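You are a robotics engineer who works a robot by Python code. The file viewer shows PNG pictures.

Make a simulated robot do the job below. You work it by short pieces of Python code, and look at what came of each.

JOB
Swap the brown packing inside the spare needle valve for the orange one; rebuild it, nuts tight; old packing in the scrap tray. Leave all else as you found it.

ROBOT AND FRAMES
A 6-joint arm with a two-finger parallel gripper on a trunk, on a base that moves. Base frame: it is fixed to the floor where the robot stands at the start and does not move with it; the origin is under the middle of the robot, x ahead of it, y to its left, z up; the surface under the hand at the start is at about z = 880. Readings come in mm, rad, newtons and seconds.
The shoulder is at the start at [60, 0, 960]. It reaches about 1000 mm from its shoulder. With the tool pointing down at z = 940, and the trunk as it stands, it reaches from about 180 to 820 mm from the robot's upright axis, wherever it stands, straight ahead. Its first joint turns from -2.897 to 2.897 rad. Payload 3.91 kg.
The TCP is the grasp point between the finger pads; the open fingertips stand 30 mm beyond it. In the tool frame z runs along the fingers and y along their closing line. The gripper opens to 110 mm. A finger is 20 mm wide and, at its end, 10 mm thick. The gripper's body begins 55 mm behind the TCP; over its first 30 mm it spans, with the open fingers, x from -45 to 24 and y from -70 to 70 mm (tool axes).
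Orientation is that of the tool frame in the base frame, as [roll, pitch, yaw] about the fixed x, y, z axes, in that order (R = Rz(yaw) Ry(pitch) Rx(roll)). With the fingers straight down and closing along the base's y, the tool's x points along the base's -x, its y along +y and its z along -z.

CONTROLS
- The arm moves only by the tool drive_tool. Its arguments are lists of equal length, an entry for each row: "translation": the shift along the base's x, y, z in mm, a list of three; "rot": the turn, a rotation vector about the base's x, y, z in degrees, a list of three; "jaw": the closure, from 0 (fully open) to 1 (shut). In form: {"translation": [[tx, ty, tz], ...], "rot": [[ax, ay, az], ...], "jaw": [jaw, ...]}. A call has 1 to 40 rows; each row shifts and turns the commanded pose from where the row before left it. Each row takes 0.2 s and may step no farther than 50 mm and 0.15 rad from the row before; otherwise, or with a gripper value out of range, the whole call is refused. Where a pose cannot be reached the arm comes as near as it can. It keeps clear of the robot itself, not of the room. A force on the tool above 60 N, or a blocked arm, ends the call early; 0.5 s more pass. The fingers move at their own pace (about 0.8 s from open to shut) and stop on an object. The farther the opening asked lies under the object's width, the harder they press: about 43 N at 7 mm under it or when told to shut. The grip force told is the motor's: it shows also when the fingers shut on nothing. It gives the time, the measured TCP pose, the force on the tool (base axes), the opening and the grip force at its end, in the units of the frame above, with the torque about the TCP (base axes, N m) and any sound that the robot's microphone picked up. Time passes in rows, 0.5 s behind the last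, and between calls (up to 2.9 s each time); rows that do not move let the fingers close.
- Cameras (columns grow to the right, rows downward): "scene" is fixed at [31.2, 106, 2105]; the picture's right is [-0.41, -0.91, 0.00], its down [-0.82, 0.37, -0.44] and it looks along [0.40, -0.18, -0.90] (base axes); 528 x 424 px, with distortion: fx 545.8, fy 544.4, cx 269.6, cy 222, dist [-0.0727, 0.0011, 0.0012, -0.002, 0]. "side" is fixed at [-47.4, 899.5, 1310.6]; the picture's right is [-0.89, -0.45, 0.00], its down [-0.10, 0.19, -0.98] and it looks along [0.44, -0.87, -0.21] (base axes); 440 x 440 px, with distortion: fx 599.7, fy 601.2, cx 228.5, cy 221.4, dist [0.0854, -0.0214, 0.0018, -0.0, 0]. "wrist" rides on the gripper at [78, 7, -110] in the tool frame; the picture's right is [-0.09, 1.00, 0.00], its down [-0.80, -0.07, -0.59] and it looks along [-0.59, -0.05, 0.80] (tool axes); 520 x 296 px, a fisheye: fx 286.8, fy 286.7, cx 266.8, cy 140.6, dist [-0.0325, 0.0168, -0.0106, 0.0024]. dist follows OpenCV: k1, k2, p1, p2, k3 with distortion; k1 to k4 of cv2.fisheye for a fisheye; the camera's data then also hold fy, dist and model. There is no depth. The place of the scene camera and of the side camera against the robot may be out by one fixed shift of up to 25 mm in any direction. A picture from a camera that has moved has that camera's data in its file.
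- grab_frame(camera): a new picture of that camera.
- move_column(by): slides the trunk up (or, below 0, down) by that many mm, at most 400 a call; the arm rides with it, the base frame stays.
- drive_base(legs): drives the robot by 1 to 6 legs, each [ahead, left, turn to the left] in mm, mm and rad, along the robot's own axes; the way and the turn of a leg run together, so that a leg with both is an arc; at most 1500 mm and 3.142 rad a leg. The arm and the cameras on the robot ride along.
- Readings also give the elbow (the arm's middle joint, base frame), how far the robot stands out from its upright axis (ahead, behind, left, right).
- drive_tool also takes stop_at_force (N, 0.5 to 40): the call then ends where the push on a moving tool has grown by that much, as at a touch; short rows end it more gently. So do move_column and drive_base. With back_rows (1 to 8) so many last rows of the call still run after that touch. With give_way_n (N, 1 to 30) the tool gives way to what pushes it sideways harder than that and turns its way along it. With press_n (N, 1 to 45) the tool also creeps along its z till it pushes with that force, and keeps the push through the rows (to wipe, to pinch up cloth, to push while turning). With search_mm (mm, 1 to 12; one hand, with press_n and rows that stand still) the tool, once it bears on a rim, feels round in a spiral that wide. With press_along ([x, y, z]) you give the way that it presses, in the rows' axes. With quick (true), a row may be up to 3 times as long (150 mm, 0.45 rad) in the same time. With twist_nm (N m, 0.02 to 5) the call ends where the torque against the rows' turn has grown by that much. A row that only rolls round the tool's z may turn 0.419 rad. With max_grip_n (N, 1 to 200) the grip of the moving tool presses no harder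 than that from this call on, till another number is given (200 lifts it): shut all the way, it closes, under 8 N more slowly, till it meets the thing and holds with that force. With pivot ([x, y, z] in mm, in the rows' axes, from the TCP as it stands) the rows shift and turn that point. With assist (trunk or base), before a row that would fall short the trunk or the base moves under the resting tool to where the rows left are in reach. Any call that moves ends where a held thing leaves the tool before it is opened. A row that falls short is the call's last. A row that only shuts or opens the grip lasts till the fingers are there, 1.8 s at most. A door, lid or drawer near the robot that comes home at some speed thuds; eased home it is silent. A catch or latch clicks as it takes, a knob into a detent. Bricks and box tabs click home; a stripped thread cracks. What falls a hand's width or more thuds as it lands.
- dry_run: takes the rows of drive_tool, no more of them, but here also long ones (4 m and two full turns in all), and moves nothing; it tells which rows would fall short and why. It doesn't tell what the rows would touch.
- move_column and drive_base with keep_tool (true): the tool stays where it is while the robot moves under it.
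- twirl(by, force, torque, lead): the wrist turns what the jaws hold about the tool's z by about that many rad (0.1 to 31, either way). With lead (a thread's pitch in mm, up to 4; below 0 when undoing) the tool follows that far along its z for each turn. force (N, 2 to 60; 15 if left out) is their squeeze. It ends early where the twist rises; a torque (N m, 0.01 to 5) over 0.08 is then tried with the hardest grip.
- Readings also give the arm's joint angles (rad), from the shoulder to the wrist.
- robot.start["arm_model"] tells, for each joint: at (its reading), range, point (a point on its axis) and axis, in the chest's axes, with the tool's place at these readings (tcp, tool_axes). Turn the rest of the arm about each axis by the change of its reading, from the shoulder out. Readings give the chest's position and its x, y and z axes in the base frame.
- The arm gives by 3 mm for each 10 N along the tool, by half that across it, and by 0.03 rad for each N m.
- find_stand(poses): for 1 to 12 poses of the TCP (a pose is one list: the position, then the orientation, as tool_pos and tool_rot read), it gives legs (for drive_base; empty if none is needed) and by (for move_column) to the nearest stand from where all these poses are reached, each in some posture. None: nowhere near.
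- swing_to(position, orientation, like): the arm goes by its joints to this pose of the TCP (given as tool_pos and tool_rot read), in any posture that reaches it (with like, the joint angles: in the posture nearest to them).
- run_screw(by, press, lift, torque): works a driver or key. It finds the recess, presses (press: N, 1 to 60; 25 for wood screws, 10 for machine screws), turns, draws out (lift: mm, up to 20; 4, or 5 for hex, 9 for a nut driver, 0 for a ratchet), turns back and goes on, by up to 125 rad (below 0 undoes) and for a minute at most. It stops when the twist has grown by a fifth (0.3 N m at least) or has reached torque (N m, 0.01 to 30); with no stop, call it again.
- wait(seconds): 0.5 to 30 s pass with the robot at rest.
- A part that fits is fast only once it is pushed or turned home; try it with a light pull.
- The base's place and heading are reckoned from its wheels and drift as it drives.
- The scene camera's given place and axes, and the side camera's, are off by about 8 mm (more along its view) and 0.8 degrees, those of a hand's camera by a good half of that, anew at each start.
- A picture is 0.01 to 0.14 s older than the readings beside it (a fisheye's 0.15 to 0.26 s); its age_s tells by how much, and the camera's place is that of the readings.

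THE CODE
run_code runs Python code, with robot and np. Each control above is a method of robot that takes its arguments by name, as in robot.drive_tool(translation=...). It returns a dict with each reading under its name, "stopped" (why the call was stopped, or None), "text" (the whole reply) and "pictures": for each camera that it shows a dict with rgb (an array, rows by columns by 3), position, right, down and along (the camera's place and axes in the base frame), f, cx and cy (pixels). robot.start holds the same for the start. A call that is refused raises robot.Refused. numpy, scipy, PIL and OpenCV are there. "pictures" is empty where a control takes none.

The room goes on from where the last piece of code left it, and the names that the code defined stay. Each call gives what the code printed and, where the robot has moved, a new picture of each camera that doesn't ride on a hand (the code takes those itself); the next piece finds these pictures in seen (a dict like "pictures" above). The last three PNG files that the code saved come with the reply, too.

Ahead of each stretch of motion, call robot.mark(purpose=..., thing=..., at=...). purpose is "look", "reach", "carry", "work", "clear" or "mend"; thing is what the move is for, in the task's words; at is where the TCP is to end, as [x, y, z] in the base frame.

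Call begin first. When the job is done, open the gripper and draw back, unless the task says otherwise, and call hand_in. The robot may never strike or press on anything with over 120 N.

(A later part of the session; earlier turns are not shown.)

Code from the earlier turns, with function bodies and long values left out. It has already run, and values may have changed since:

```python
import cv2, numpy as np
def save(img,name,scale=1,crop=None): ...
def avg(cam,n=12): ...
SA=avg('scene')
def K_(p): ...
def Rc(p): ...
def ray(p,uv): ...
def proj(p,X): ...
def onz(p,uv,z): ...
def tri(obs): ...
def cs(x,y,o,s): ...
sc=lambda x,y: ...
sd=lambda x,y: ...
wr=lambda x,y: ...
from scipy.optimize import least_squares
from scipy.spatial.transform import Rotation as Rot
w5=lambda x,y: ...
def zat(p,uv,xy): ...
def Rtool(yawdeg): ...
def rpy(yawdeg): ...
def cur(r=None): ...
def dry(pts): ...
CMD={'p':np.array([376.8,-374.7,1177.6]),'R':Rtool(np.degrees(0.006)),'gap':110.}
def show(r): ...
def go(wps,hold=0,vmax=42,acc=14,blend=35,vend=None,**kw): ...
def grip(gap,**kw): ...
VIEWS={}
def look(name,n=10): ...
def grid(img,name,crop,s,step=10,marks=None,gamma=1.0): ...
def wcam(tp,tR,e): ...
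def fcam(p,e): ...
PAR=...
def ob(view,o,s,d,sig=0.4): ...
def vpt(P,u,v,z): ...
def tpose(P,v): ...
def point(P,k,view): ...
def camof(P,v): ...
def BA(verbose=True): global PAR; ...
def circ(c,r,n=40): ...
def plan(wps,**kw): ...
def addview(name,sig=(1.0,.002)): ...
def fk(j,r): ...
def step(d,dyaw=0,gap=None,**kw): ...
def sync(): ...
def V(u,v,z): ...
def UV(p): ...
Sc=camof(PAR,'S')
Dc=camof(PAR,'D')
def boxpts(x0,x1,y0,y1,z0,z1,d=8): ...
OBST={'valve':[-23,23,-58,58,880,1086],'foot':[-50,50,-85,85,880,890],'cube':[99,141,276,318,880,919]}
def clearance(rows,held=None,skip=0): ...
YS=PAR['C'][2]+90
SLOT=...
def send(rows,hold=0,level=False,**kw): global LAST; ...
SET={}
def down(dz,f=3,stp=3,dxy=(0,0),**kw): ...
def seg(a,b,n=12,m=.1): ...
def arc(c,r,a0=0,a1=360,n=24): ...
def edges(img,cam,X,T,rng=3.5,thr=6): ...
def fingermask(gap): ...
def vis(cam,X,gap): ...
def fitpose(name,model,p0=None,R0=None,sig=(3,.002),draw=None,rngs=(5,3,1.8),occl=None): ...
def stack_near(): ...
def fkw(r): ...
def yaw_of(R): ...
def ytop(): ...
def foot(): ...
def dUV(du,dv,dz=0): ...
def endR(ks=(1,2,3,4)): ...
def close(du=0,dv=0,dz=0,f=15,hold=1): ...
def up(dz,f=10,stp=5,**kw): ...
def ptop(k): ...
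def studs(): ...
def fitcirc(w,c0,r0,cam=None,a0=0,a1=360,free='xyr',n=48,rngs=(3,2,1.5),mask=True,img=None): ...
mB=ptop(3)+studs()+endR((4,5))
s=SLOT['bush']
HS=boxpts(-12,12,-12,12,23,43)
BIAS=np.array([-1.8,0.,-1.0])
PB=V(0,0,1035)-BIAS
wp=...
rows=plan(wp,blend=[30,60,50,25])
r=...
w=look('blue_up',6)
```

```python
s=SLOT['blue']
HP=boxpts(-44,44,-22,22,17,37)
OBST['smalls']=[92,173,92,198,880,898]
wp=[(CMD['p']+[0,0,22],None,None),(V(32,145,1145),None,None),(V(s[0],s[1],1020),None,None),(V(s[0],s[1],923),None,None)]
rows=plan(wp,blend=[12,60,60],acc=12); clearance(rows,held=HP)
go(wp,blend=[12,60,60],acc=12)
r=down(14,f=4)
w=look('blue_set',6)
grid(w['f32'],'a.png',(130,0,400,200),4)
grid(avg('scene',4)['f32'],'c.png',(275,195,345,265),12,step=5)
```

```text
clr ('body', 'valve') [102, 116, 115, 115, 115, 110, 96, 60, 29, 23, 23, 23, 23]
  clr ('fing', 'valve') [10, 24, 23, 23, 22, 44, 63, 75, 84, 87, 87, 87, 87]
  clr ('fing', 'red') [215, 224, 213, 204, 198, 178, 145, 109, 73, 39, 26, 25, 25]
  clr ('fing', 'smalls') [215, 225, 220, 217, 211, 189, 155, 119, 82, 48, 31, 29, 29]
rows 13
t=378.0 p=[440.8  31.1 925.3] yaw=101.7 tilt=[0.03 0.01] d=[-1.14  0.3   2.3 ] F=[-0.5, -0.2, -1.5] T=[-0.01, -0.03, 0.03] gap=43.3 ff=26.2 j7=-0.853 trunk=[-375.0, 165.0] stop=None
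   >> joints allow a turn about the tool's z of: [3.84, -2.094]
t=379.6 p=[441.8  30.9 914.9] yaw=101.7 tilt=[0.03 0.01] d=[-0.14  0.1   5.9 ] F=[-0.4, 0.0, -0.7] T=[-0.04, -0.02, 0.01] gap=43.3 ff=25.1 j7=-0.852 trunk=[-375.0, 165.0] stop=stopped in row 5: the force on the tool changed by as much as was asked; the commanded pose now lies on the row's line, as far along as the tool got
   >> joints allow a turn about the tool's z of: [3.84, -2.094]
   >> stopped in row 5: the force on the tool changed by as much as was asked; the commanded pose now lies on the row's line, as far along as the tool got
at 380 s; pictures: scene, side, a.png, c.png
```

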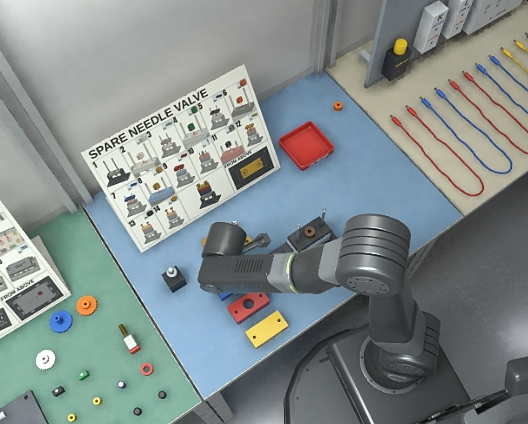

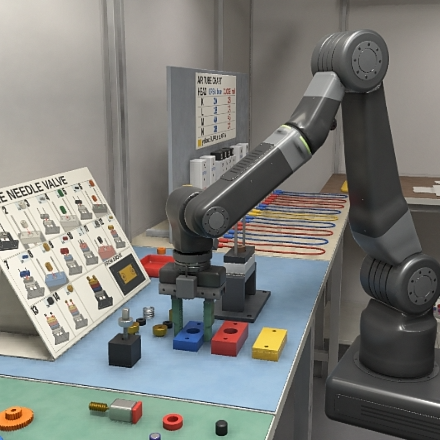

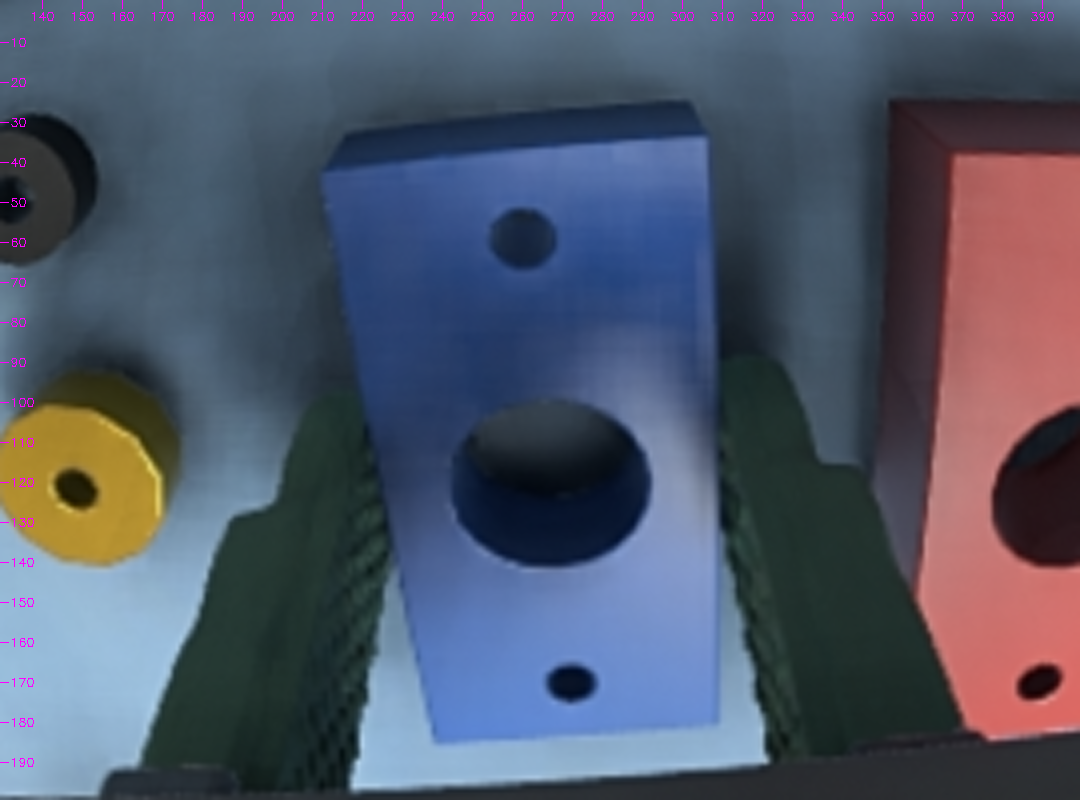

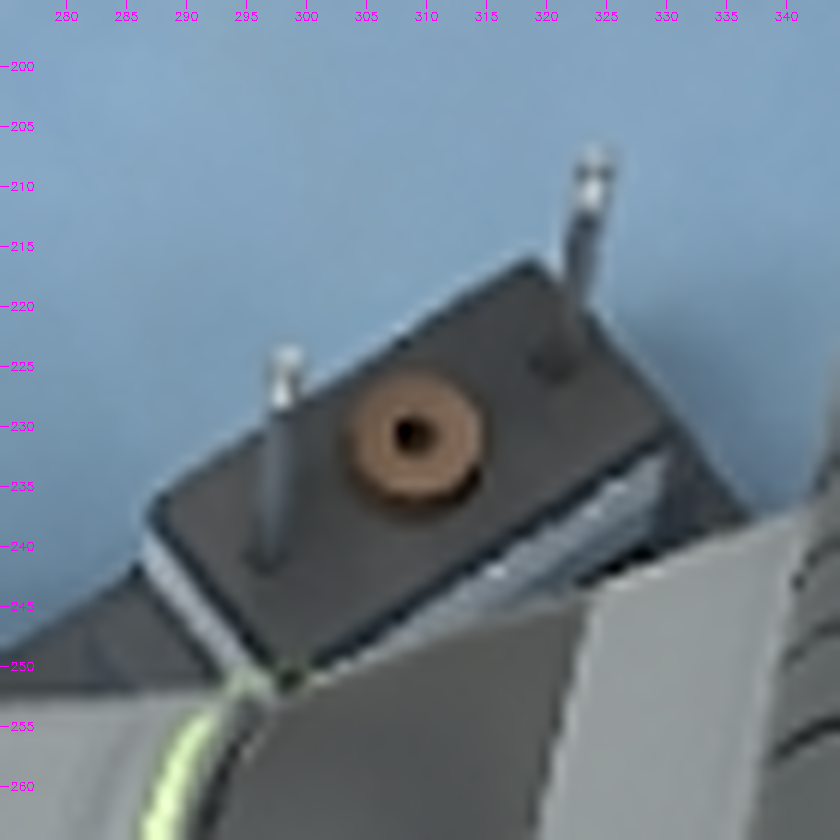

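```python
SET['blue']=(CMD['p'].copy(),YS)
robot.mark(purpose='clear',thing='blue plate',at=list(CMD['p']+[0,0,40]))
grip(56)
OBST['blue']=[18,62,146,234,880,900]
BIAS=np.array([-1.5,-0.6,0.])
PB=V(0,0,1035)-BIAS
wp=[(V(40,190,985),None,56),(V(39,182,1060),None,35),(V(18,85,1165),None,None),(PB+[0,0,110],None,None),(PB,None,None)]
rows=plan(wp,blend=[30,60,50,25]); clearance(rows); print(rows[:,4])
robot.mark(purpose='reach',thing='brown packing',at=list(PB))
go(wp,blend=[30,60,50,25],hold=2)
w=look('brown',12)
mK=ptop(4)+studs()+[seg(V(-PAR['dim'][1],-PAR['dim'][2],PAR['z'][5]),V(PAR['dim'][1],-PAR['dim'][2],PAR['z'][5]),12)]
fitpose('brown',mK,p0=CMD['p']+BIAS,draw=('a.png',(180,0,360,200),5))
grid(w['f32'],'b.png',(225,70,310,150),11,step=5,gamma=.7)
grid(avg('side',4)['f32'],'c.png',(205,190,275,270),11,step=5)
```

```text
t=380.4 p=[442.2  30.7 914.3] yaw=101.8 tilt=[-0.11 -0.2 ] d=[ 0.26 -0.1  -0.6 ] F=[0.0, 0.1, 0.0] T=[0.0, -0.03, 0.02] gap=55.4 ff=0.1 j7=-0.853 trunk=[-375.0, 165.0] stop=None
   >> mean force: [0.03, 0.18, -0.47]
   >> joints allow a turn about the tool's z of: [3.84, -2.094]
  clr ('body', 'valve') [23, 23, 23, 41, 75, 93, 105, 122, 123, 107, 66, 31, 10, 4]
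  clr ('fing', 'valve') [121, 121, 121, 117, 101, 76, 50, 40, 38, 22, 0, 0, 0, 0]
  clr ('fing', 'red') [9, 15, 54, 94, 131, 164, 195, 223, 238, 241, 211, 185, 172, 167]
  clr ('fing', 'smalls') [13, 24, 63, 103, 141, 175, 206, 230, 236, 232, 198, 169, 153, 148]
  clr ('fing', 'blue') [5, 19, 56, 97, 136, 169, 201, 229, 243, 246, 215, 189, 175, 171]
[56. 56. 35. 35. 35. 35. 35. 35. 35. 35. 35. 35. 35. 35.]
rows 14
t=384.3 p=[ 443.8 -163.5 1031.9] yaw=101.8 tilt=[-0.02 -0.06] d=[ 0.66 -0.74 -3.1 ] F=[0.0, 0.4, -0.8] T=[0.01, -0.04, -0.01] gap=35.1 ff=0.0 j7=-1.264 trunk=[-375.0, 165.0] stop=None
   >> mean force: [-0.13, -0.01, 0.17]
   >> joints allow a turn about the tool's z of: [4.189, -1.745]
brown est [ 441.51 -164.44 1036.43] uv [  -0.35   -1.03 1036.43] +- [0.07 0.2  0.46] est-cmd [-1.63 -1.68  1.43] yaw 101.85 tilt [ 0.03 -0.1 ] n 34 mad 0.12
at 384 s; pictures: scene, side, a.png, b.png, c.png
```

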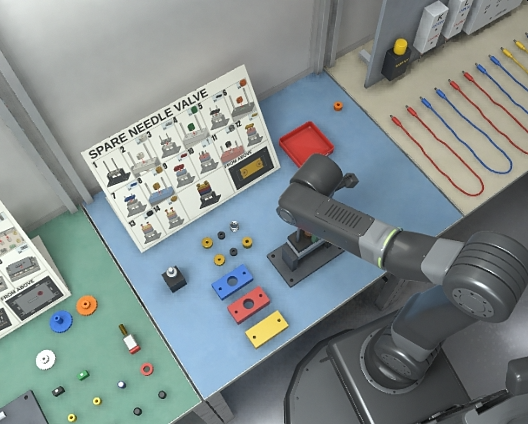

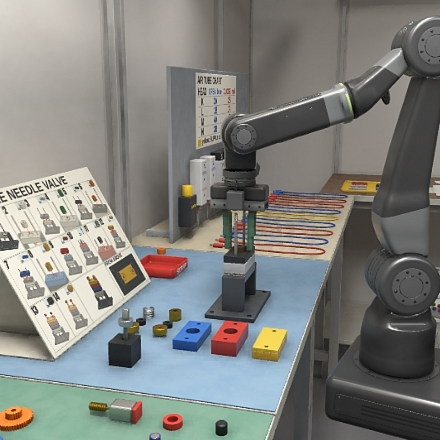

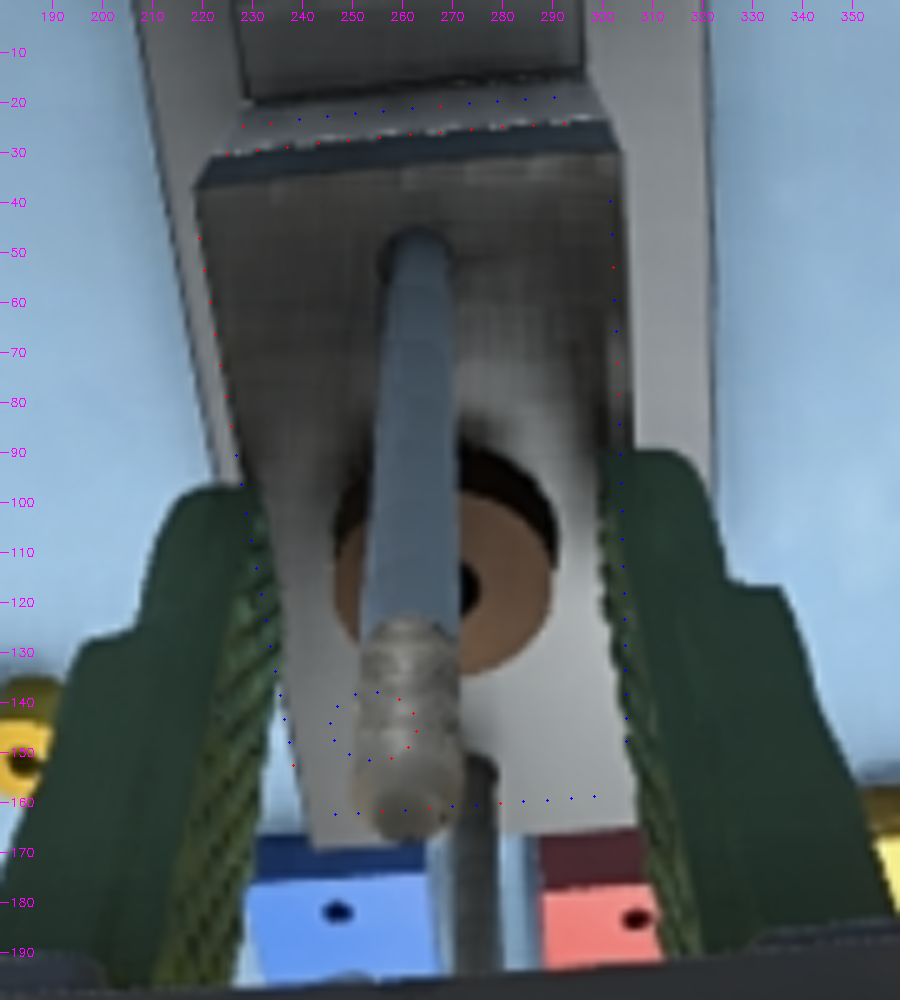

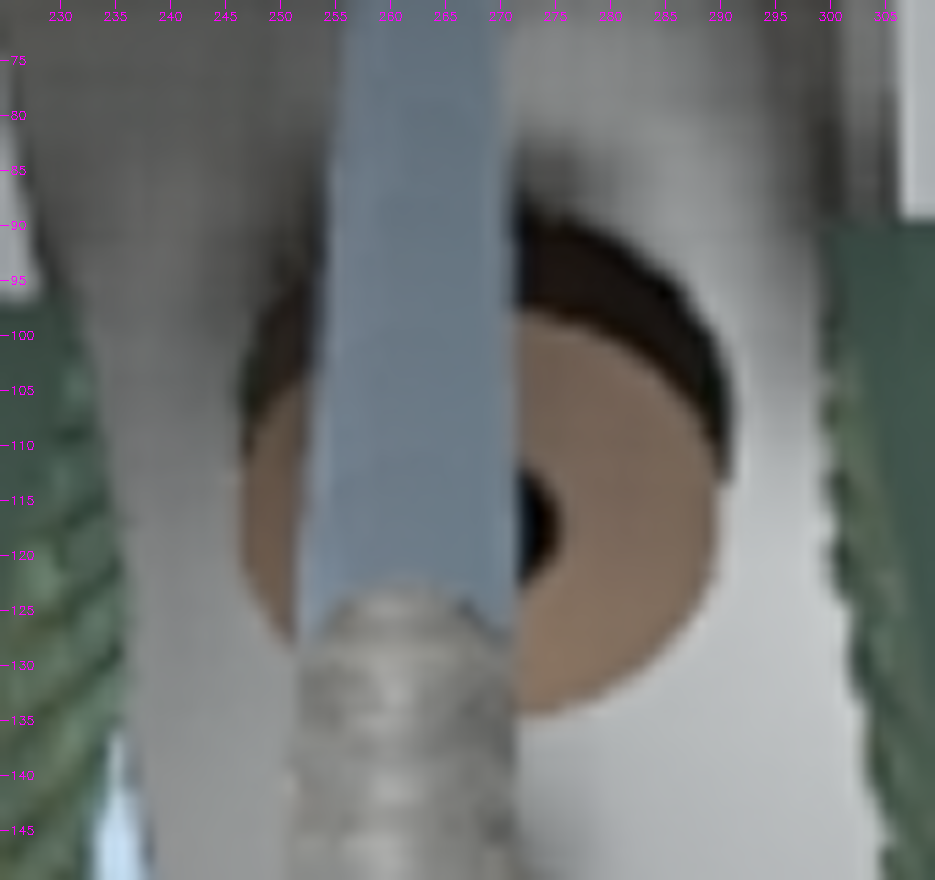

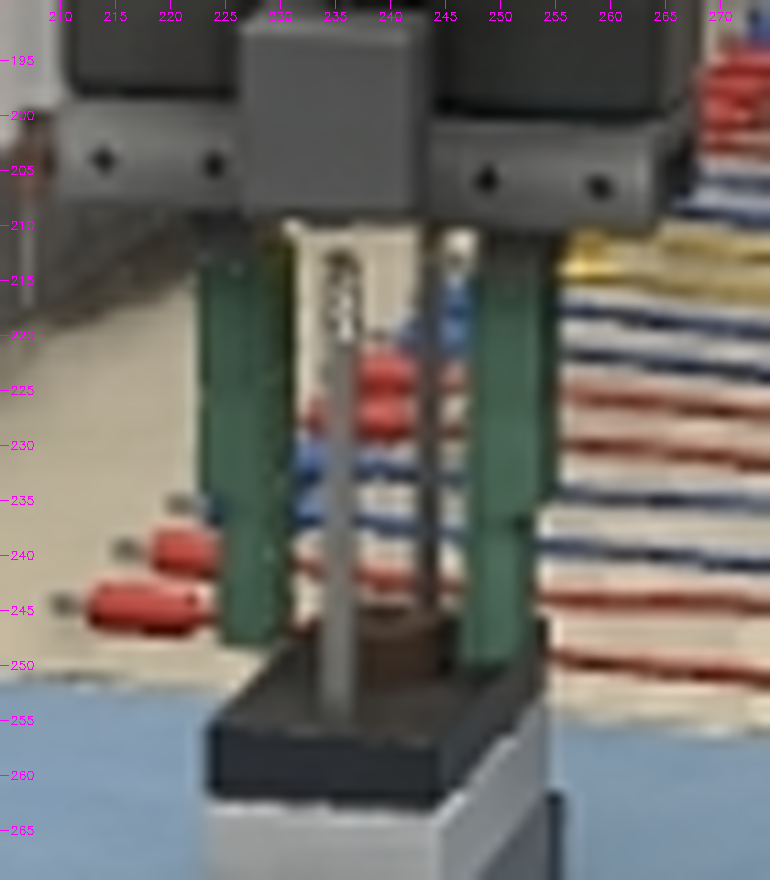

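```python
def coarse(name,model,p0,span=(4,4,5),R0=None,occl=None):
    w=VIEWS[name]; R0=R0 or w['meas'][1]; img=cv2.GaussianBlur(w['f32'],(0,0),.7)
    gx=cv2.Sobel(img,cv2.CV_32F,1,0)/8; gy=cv2.Sobel(img,cv2.CV_32F,0,1)/8
    X=np.vstack([m[0] for m in model]);T=np.vstack([m[1] for m in model]); c0=wcam(np.array(p0,float),R0,PAR['ew'])
    ok=vis(c0,X,w['gap'])
    if occl is not None: ok&=~occl(proj(c0,X))
    X=X[ok];T=T[ok]; t=proj(c0,X+T*.3)-proj(c0,X); t/=np.linalg.norm(t,axis=1,keepdims=True); best=(-1,None)
    for a in np.arange(-span[0],span[0]+.01,.5):
      for b in np.arange(-span[1],span[1]+.01,.5):
        for cc in np.arange(-span[2],span[2]+.01,1.):
            d=np.array([a,b,cc]); p=proj(c0,X-d); i=np.clip(np.round(p[:,1]).astype(int),0,295); j=np.clip(np.round(p[:,0]).astype(int),0,519)
            g=np.linalg.norm(-gx[i,j]*t[:,1:2]+gy[i,j]*t[:,0:1],axis=1); sc=np.sqrt(np.minimum(g,15)).sum()
            if sc>best[0]: best=(sc,d)
    return np.array(p0,float)+best[1]
def fit2(name,model,p0,span=(4,4,5),**kw):
    return fitpose(name,model,p0=coarse(name,model,p0,span,occl=kw.get('occl')),rngs=(2.5,1.8,1.5),**kw)
def studsides(z0=1002,z1=1068,sv=-1): return [seg(V(su*2.8,sv*33.6,z0),V(su*2.8,sv*33.6,z1),10) for su in(1,-1)]
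mK2=mK+studsides()
fit2('brown',mK2,np.r_[CMD['p'][:2],1033],draw=('a.png',(180,0,360,200),5))
w=VIEWS['brown']
a=fitcirc(w,V(0,0,1006.5),11.3,a0=-60,a1=60); a=fitcirc(w,V(0,0,1006.5),11.3,a0=0,a1=360)
print(zat(w['cam'],(268,117),V(0,0,0)))
```

```text
brown est [ 443.29 -166.28 1031.57] uv [   1.02   -3.19 1031.57] +- [0.07 0.12 0.22] est-cmd [ 0.15 -3.52 -3.43] yaw 101.93 tilt [-0.54  0.03] n 74 mad 0.26
  circ uv [  -0.69   -0.25 1006.5 ] dia 25.38 n 32 mad 0.14
  circ uv [   0.31   -0.45 1006.5 ] dia 23.54 n 33 mad 0.08
1005.5082733660115
at 384 s; pictures: a.png
```

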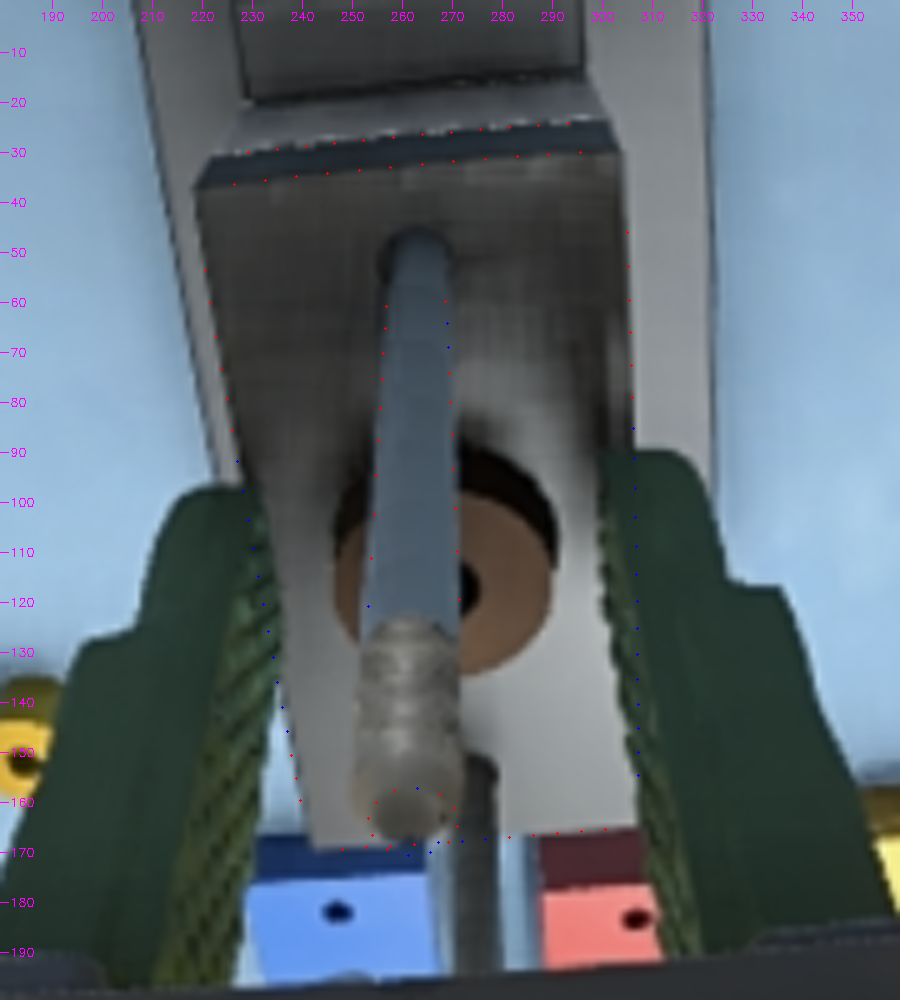

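```python
send([np.r_[CMD['p']+dUV(-0.6,2.4,-1.0),YS,35]],stop_at_force=8)
r=close(f=18,hold=2)
w=look('brown_g',8); fit2('brown_g',mK2,V(0.3,-0.3,1031),span=(2,3,3))
robot.mark(purpose='carry',thing='brown packing',at=list(V(240,-178,925)))
if 18<r['finger_gap']<26: r=up(30,f=10,stp=5,hold=1)
w2=look('brown_up',10); fit2('brown_up',mK2,V(0.3,-0.3,1061),span=(2,3,3))
grid(w['f32'],'a.png',(200,10,340,180),5,gamma=.8)
grid(w2['f32'],'b.png',(200,10,340,160),6,gamma=.8)
grid(avg('side',4)['f32'],'c.png',(215,205,265,265),15,step=5,gamma=.8)
```

```text
t=384.9 p=[ 442.3 -161.9 1030.8] yaw=101.8 tilt=[-0.02 -0.06] d=[ 0.23 -1.36 -3.2 ] F=[1.0, 0.2, -0.7] T=[-0.01, 0.01, 0.01] gap=35.1 ff=0.1 j7=-1.253 trunk=[-375.0, 165.0] stop=None
   >> joints allow a turn about the tool's z of: [4.189, -1.745]
t=386.4 p=[ 442.3 -162.  1030.5] yaw=101.8 tilt=[-0.02 -0.06] d=[ 0.23 -1.46 -3.5 ] F=[0.1, -0.1, 1.4] T=[0.04, -0.02, -0.02] gap=23.4 ff=14.7 j7=-1.251 trunk=[-375.0, 165.0] stop=None
   >> mean force: [0.13, -0.08, 0.43]
   >> joints allow a turn about the tool's z of: [4.189, -1.745]
brown_g est [ 441.86 -162.86 1031.49] uv [   0.31    0.45 1031.49] +- [0.07 0.11 0.22] est-cmd [-0.21 -2.32 -2.51] yaw 101.87 tilt [-0.09 -0.19] n 64 mad 0.23
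t=388.0 p=[ 441.5 -161.5 1063. ] yaw=101.8 tilt=[-0.02 -0.06] d=[-0.57 -0.96 -1.  ] F=[0.2, 0.5, 0.2] T=[0.04, 0.0, 0.0] gap=23.4 ff=15.0 j7=-1.248 trunk=[-375.0, 165.0] stop=None
   >> joints allow a turn about the tool's z of: [4.189, -1.745]
brown_up est [ 441.61 -161.12 1060.04] uv [   0.42    2.2  1060.04] +- [0.15 0.14 0.3 ] est-cmd [-0.46 -0.58 -3.96] yaw 102.15 tilt [-0.06 -0.  ] n 82 mad 0.25
at 388 s; pictures: scene, side, a.png, b.png, c.png
```

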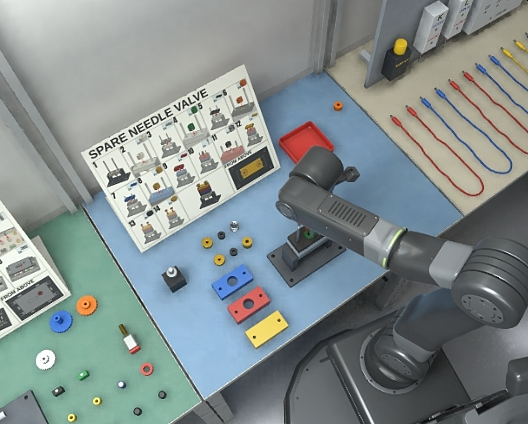

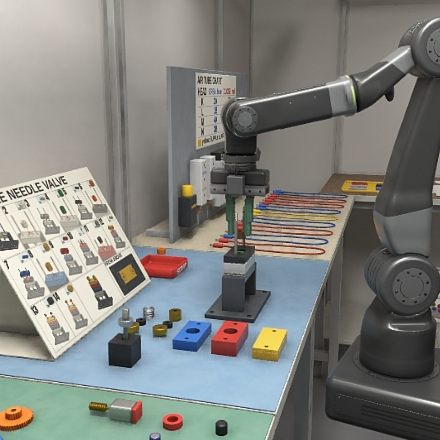

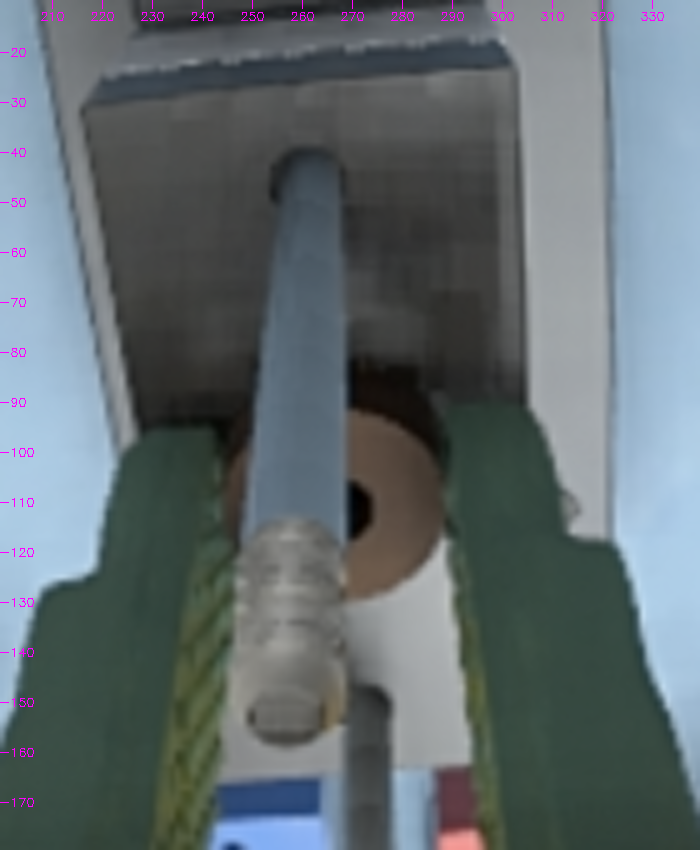

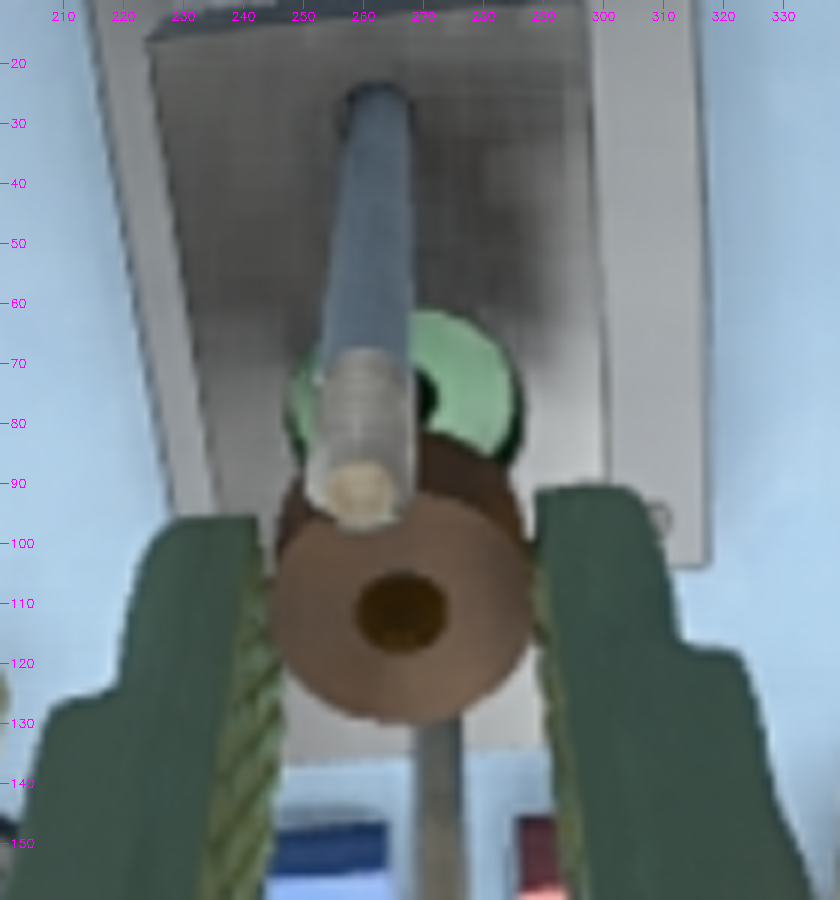

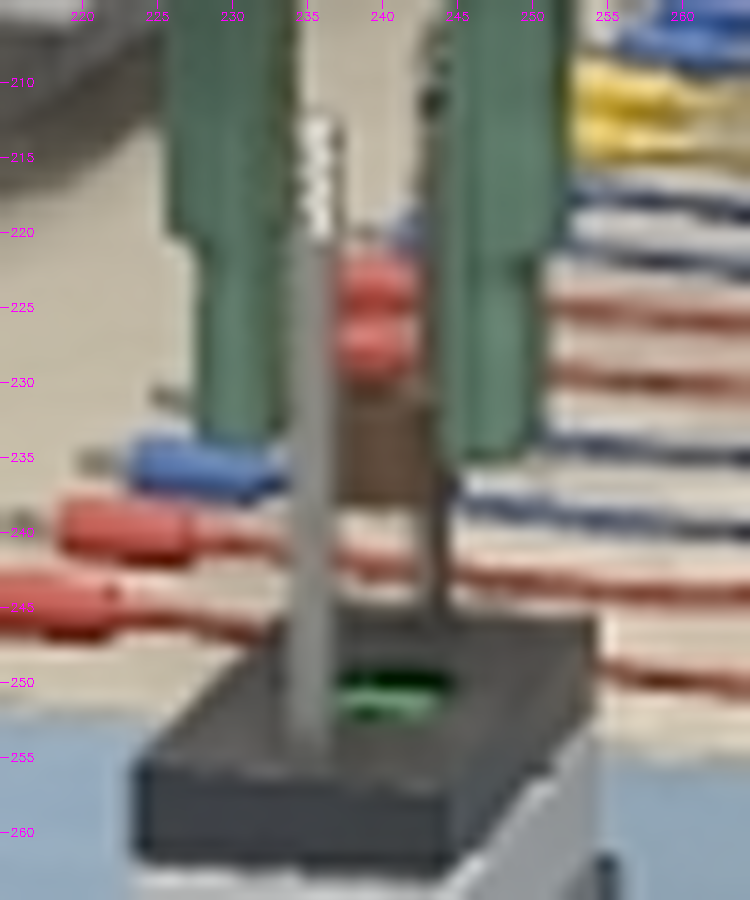

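```python
OBST['tray']=[185,296,-234,-123,880,904]
HS=boxpts(-12,12,-12,12,24,39)
wp=[(CMD['p']+dUV(12,0,28),None,None),(V(95,-20,1105),None,None),(V(238,-178,1030),None,None),(V(238,-178,930),None,None)]
rows=plan(wp,blend=[20,60,60],acc=12); clearance(rows,held=HS); print(UV(rows[:6,:3]))
print(dry([(w_[0],YS) for w_ in wp]+[(V(238,-178,915),YS),(V(299,-332,980),YS),(V(299,-332,912),YS)]))
go(wp,blend=[20,60,60],acc=12,hold=1)
w=look('tray',6)
grid(w['f32'],'a.png',(120,0,420,200),4)
```

```text
clr ('fing', 'valve') [0, 0, 0, 31, 60, 86, 114, 145, 179, 206, 217, 217, 217, 217]
  clr ('fing', 'tray') [240, 242, 228, 205, 178, 151, 128, 114, 99, 74, 37, 9, 0, 0]
[[   4.07    2.68 1071.19]
 [  14.33    1.64 1086.91]
 [  41.51   -5.21 1096.52]
 [  78.07  -18.14 1099.99]
 [ 110.03  -39.69 1094.57]
 [ 136.59  -65.95 1083.19]]
every row is in reach
rows 14
t=391.7 p=[ 710.3 -287.8  927.7] yaw=101.8 tilt=[-0.02 -0.06] d=[-0.72  1.13 -2.3 ] F=[-0.8, -0.2, 0.2] T=[0.04, 0.02, 0.01] gap=23.4 ff=14.6 j7=-1.705 trunk=[-375.0, 165.0] stop=None
   >> joints allow a turn about the tool's z of: [4.712, -1.222]
at 392 s; pictures: scene, side, a.png
```

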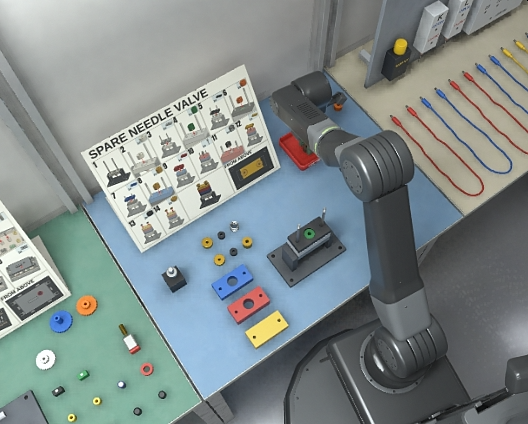

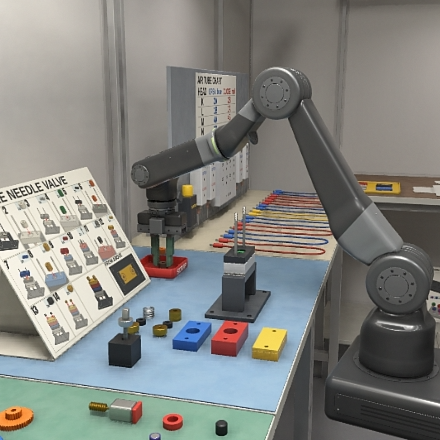

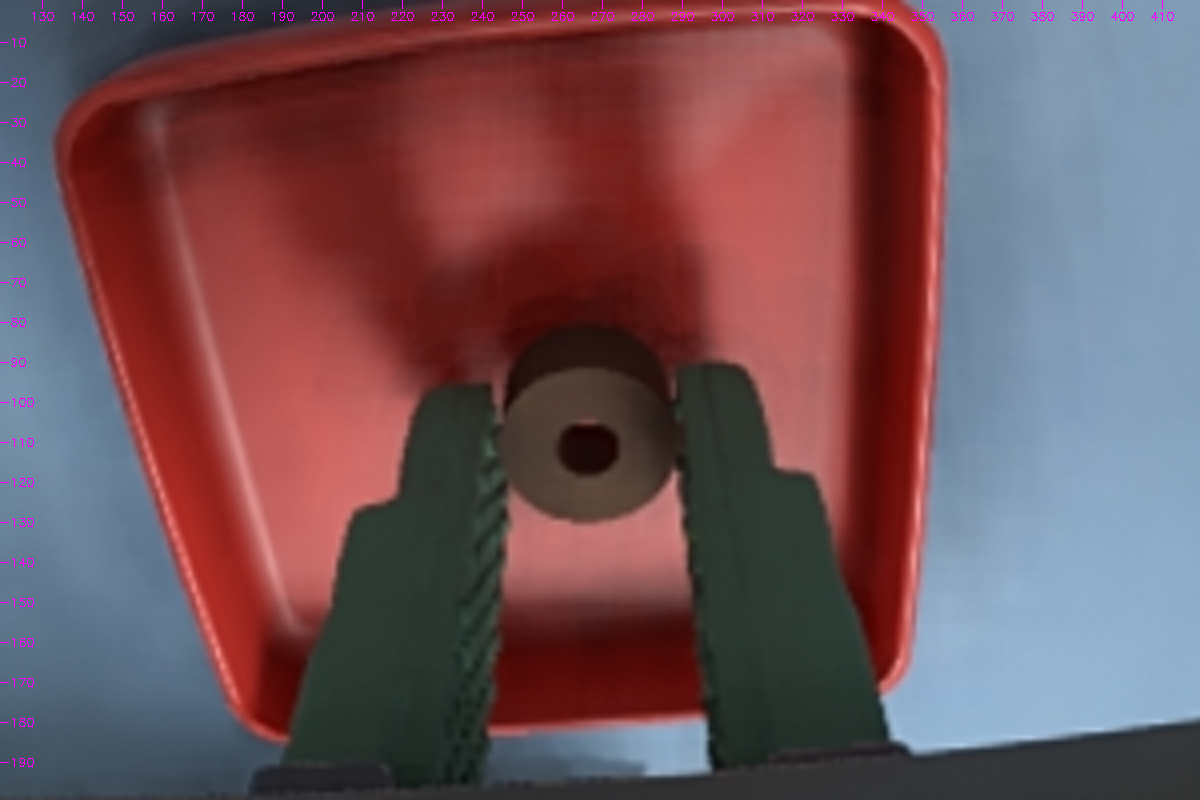

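```python
r=down(16,f=3,stp=3)
for nm,a,b in [('panel foot',(365,86),cs(685,372,(0,150),4)),('yellow knob',(401,43),cs(750,142,(0,150),4)),('box low corner',(390,80),cs(752,308,(0,150),4)),('box top corner',(390,66),cs(752,192,(0,150),4))]:
    X,e=tri([(Sc,np.array(a,float)),(Dc,b)]); print(nm,UV(X),e)
print(UV(onz(Sc,[[365,86]],881)))
grid(SA['f32'],'a.png',(310,10,450,140),7)
```

```text
t=393.2 p=[ 709.7 -289.   921.5] yaw=101.8 tilt=[-0.13 -0.09] d=[-1.32 -0.07  7.5 ] F=[0.5, 0.0, 0.5] T=[0.01, 0.02, 0.0] gap=23.4 ff=14.9 j7=-1.707 trunk=[-375.0, 165.0] stop=stopped in row 5: the force on the tool changed by as much as was asked; the commanded pose now lies on the row's line, as far along as the tool got
   >> joints allow a turn about the tool's z of: [4.712, -1.222]
   >> stopped in row 5: the force on the tool changed by as much as was asked; the commanded pose now lies on the row's line, as far along as the tool got
panel foot [ 312.6  -443.88  880.25] [array([0., 0.]), array([-0., -0.])]
yellow knob [ 282.82 -509.61 1039.01] [array([-0.3, -0.3]), array([0.3, 0.1])]
box low corner [ 272.62 -489.78  918.68] [array([-1., -1.]), array([1.3, 0.4])]
box top corner [ 259.35 -454.41 1011.57] [array([-1.3, -1.2]), array([1.5, 0.5])]
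[[ 312.35 -443.39  881.  ]]
at 393 s; pictures: scene, side, a.png
```

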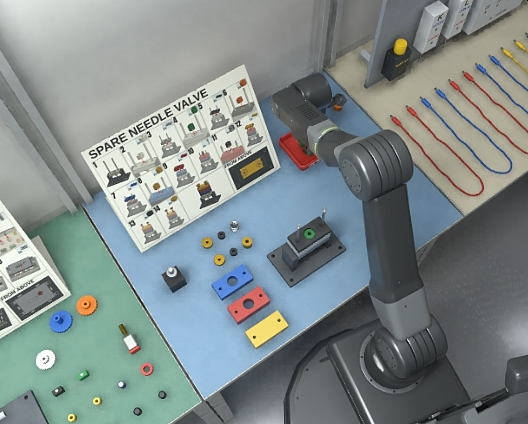

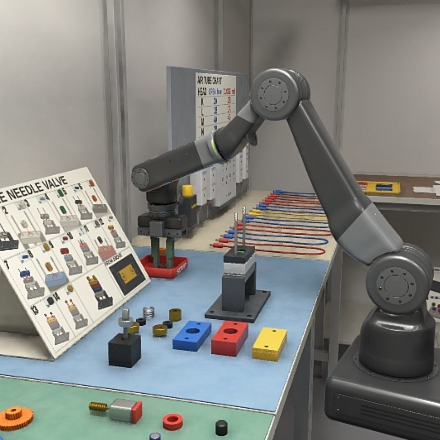

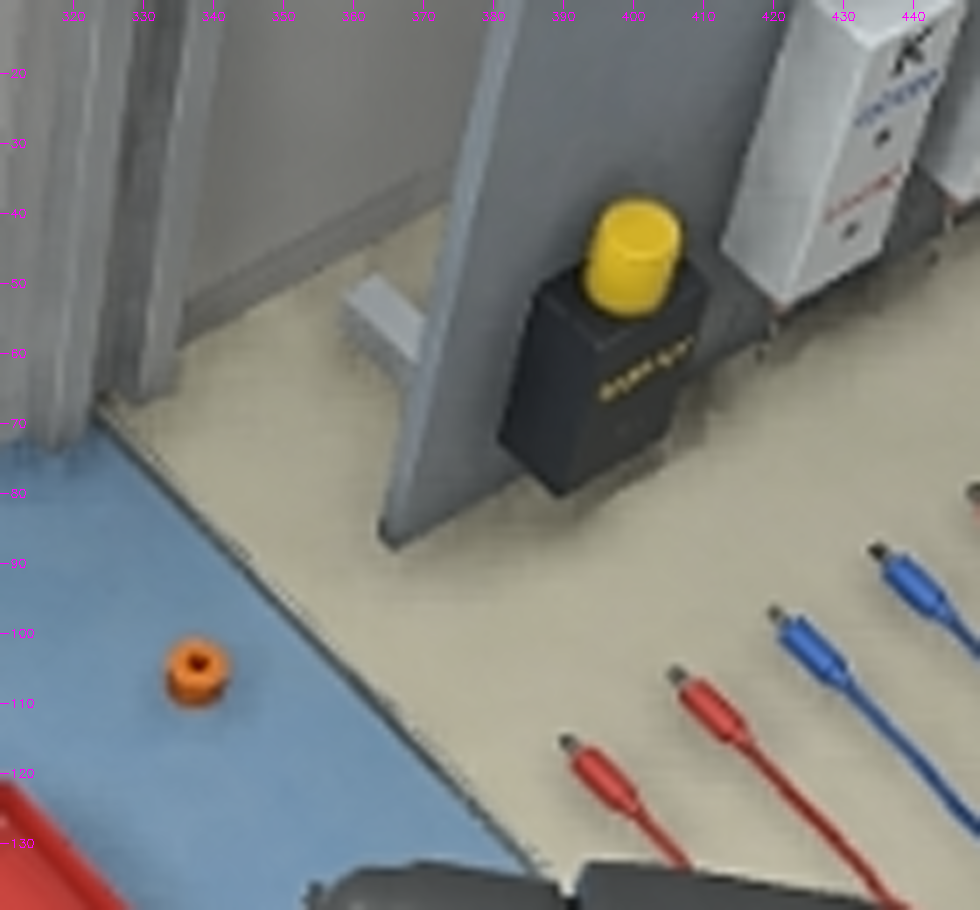

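```python
robot.mark(purpose='clear',thing='brown packing',at=list(CMD['p']+[0,0,40]))
grip(42)
OBST['panel']=[305,330,-900,-440,880,1400]; OBST['box']=[255,310,-540,-480,910,1045]; OBST['wall']=[400,450,-600,400,880,2000]
PO=V(299,-332,936)+[1.5,0,0]
wp=[(CMD['p']+[0,0,60],None,None),(V(270,-260,995),68,None),(PO+[0,0,45],40,None),(PO,40,None)]
rows=plan(wp,blend=[25,50,25]); clearance(rows)
print(dry([(w_[0],w_[1] or YS) for w_ in wp]+[(PO-[0,0,22],40)]))
robot.mark(purpose='reach',thing='orange packing',at=list(PO-[0,0,18]))
go(wp,blend=[25,50,25],hold=2)
w=look('org',10)
c=wcam(CMD['p'],CMD['R'],PAR['ew']); w['cam']=c
grid(w['f32'],'a.png',(200,40,340,150),7,marks=[(proj(c,circ([*CMD['p'][:2],893],11.7)),(255,255,255))])
grid(avg('side',4)['f32'],'b.png',(130,215,195,285),12,step=5)
```

```text
t=394.0 p=[ 710.1 -289.   920.9] yaw=101.8 tilt=[-0.13 -0.09] d=[-0.92 -0.07 -0.6 ] F=[0.7, -0.5, -0.2] T=[-0.01, 0.0, 0.02] gap=42.6 ff=0.0 j7=-1.709 trunk=[-375.0, 165.0] stop=None
   >> mean force: [-0.17, -0.36, -0.38]
   >> joints allow a turn about the tool's z of: [4.712, -1.222]
  clr ('body', 'panel') [161, 161, 155, 142, 131, 122, 116, 98, 80, 62, 47, 33, 27, 27, 27]
  clr ('body', 'wall') [91, 91, 87, 76, 66, 57, 49, 42, 36, 30, 26, 22, 20, 20, 20]
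  clr ('fing', 'tray') [0, 18, 47, 50, 53, 55, 58, 59, 59, 61, 67, 75, 71, 66, 66]
every row is in reach
rows 15
t=397.5 p=[ 804.7 -428.5  936.2] yaw=40.1 tilt=[0.04 0.22] d=[ 0.98 -1.3   0.2 ] F=[-0.2, 0.0, -0.3] T=[0.0, -0.02, 0.03] gap=42.6 ff=0.0 j7=-0.848 trunk=[-375.0, 165.0] stop=None
   >> mean force: [0.09, -0.17, -0.38]
   >> joints allow a turn about the tool's z of: [3.84, -2.094]
at 398 s; pictures: scene, side, a.png, b.png
```

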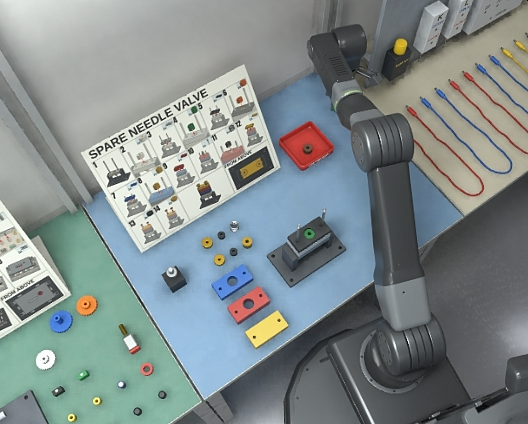

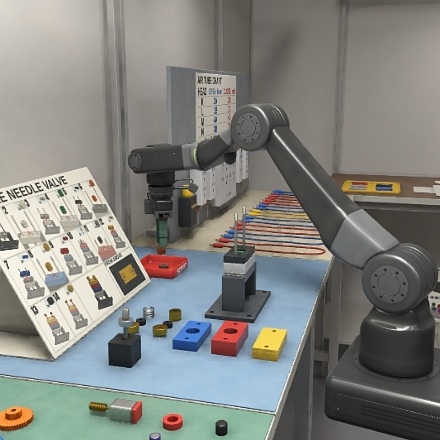

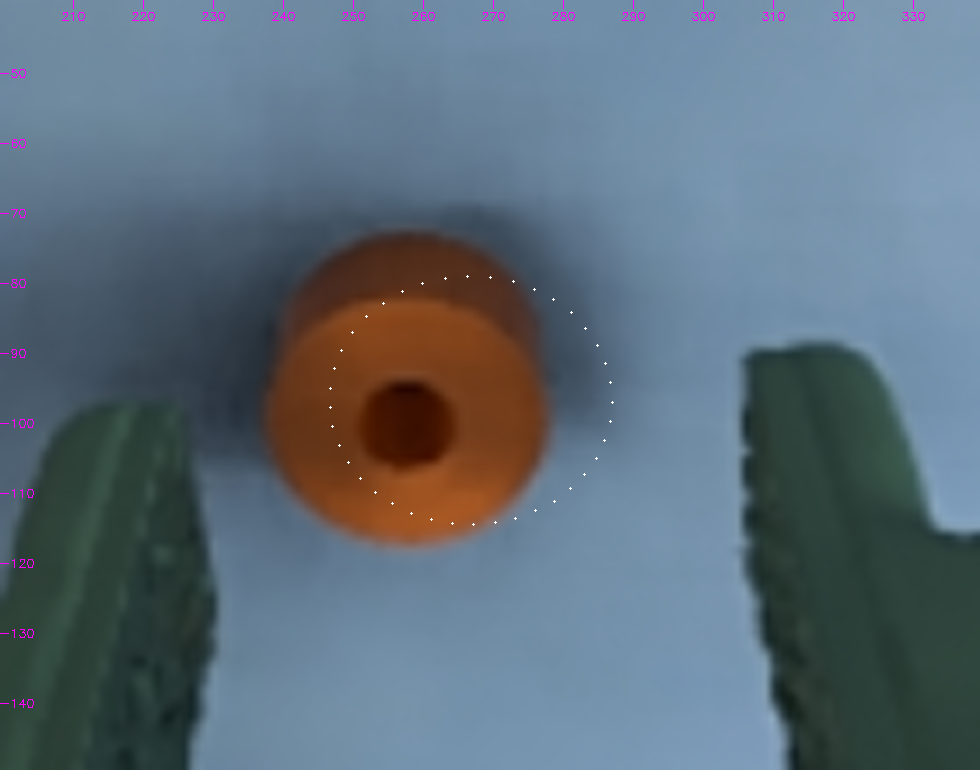

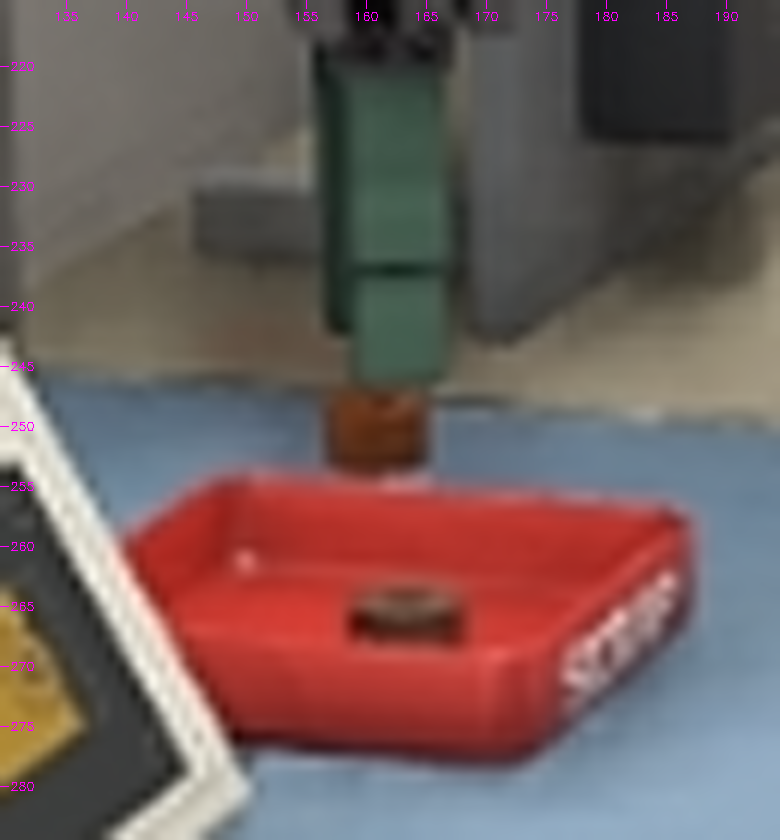

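```python
CT=wcam(np.zeros(3),Rot.identity(),PAR['ew'])
def toolcirc(w,c0,r0,free='xyr',a0=0,a1=360,n=60,rngs=(4,2,1.5),mask=True,thr=5,img=None,quiet=False):
    x=np.r_[c0,r0].astype(float); idx=['xyzr'.index(k) for k in free]
    for rg in rngs:
        X,T=arc(x[:3],x[3],a0,a1,n); q,nr,ok=edges(w['f32'] if img is None else img,CT,X,T,rg,thr)
        if mask: ok&=vis(CT,X,w['gap']-2)
        def res(y):
            z=x.copy(); z[idx]=y; return ((proj(CT,arc(z[:3],z[3],a0,a1,n)[0][ok])-q[ok])*nr[ok]).sum(1)/.35
        f=least_squares(res,x[idx],loss='cauchy'); x[idx]=f.x
    if not quiet: print('  tool circ',x[:3],'dia %.2f'%(2*x[3]),'n',ok.sum(),'mad %.2f'%(np.median(np.abs(f.fun))*.35))
    return x
def tz(uv,z):
    d=ray(CT,uv)[0]; return CT['position']+d*(z-CT['position'][2])/d[2]
b=toolcirc(VIEWS['tray'],tz((266.5,111),25),11.7,mask=False); toolcirc(VIEWS['tray'],tz((266.5,111),25),4.1,rngs=(2,1.5))
for zz in (36,38,40): toolcirc(VIEWS['tray'],[b[0],b[1],zz],b[3],free='x',a0=-50,a1=50,mask=False,rngs=(3,2))
w=VIEWS['org']
for zz in (41,43): o=toolcirc(w,tz((257.7,100.3),zz),11.7); toolcirc(w,o[:3],4.1,rngs=(2,1.5))
o=toolcirc(w,tz((257.7,100.3),42),b[3],free='xyz')
ob_=toolcirc(w,[o[0],o[1],o[2]+14],o[3],free='z',a0=-50,a1=50,rngs=(3,2))
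```

```text
tool circ [ 0.94 -0.11 25.  ] dia 23.69 n 51 mad 0.07
  tool circ [ 0.76 -0.06 25.  ] dia 8.01 n 60 mad 0.10
  tool circ [ 2.09 -0.11 36.  ] dia 23.69 n 60 mad 0.17
  tool circ [ 1.21 -0.11 38.  ] dia 23.69 n 60 mad 0.13
  tool circ [ 0.35 -0.11 40.  ] dia 23.69 n 60 mad 0.07
  tool circ [-0.34 -5.36 41.  ] dia 23.14 n 60 mad 0.08
  tool circ [-0.47 -5.33 41.  ] dia 7.97 n 60 mad 0.13
  tool circ [-1.41 -5.53 43.  ] dia 23.45 n 60 mad 0.08
  tool circ [-1.53 -5.5  43.  ] dia 8.08 n 60 mad 0.13
  tool circ [-2.19 -5.65 44.47] dia 23.69 n 60 mad 0.08
  tool circ [-2.19 -5.65 58.19] dia 23.69 n 60 mad 0.10
at 398 s; pictures: none, as the robot has not moved
```

```python
def dT(x,y,dz=0): 
    d=CMD['R'].apply([x,y,0]); d[2]=dz; return d
d_=dT(-1.5,-5.1)
p0=CMD['p'].copy()
send([np.r_[p0+d_*.6+[0,0,-4],40,42],np.r_[p0+d_+[0,0,-11],40,42],np.r_[p0+d_+[0,0,-17],40,42],np.r_[p0+d_+[0,0,-19.3],40,42]],hold=2)
w=look('org2',8)
o=toolcirc(w,[0,0,24],11.8,free='xyz',rngs=(6,3,1.5)); toolcirc(w,[0,0,24],11.8,free='xyr',rngs=(6,3,1.5))
grid(w['f32'],'a.png',(200,60,340,160),7,marks=[(proj(CT,circ([0,0,24],11.8)),(255,255,255))])
```

```text
t=398.8 p=[ 807.6 -430.3  916.1] yaw=40.1 tilt=[0.07 0.18] d=[-0.55 -0.16 -0.6 ] F=[0.3, 0.3, 0.4] T=[-0.01, 0.01, -0.03] gap=42.6 ff=0.0 j7=-0.852 trunk=[-375.0, 165.0] stop=None
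   >> mean force: [0.34, 0.4, -0.29]
   >> joints allow a turn about the tool's z of: [3.84, -2.094]
  tool circ [ 0.38 -0.99 24.45] dia 23.60 n 58 mad 0.09
  tool circ [ 0.64 -0.96 24.  ] dia 23.52 n 58 mad 0.09
at 399 s; pictures: scene, side, a.png
```

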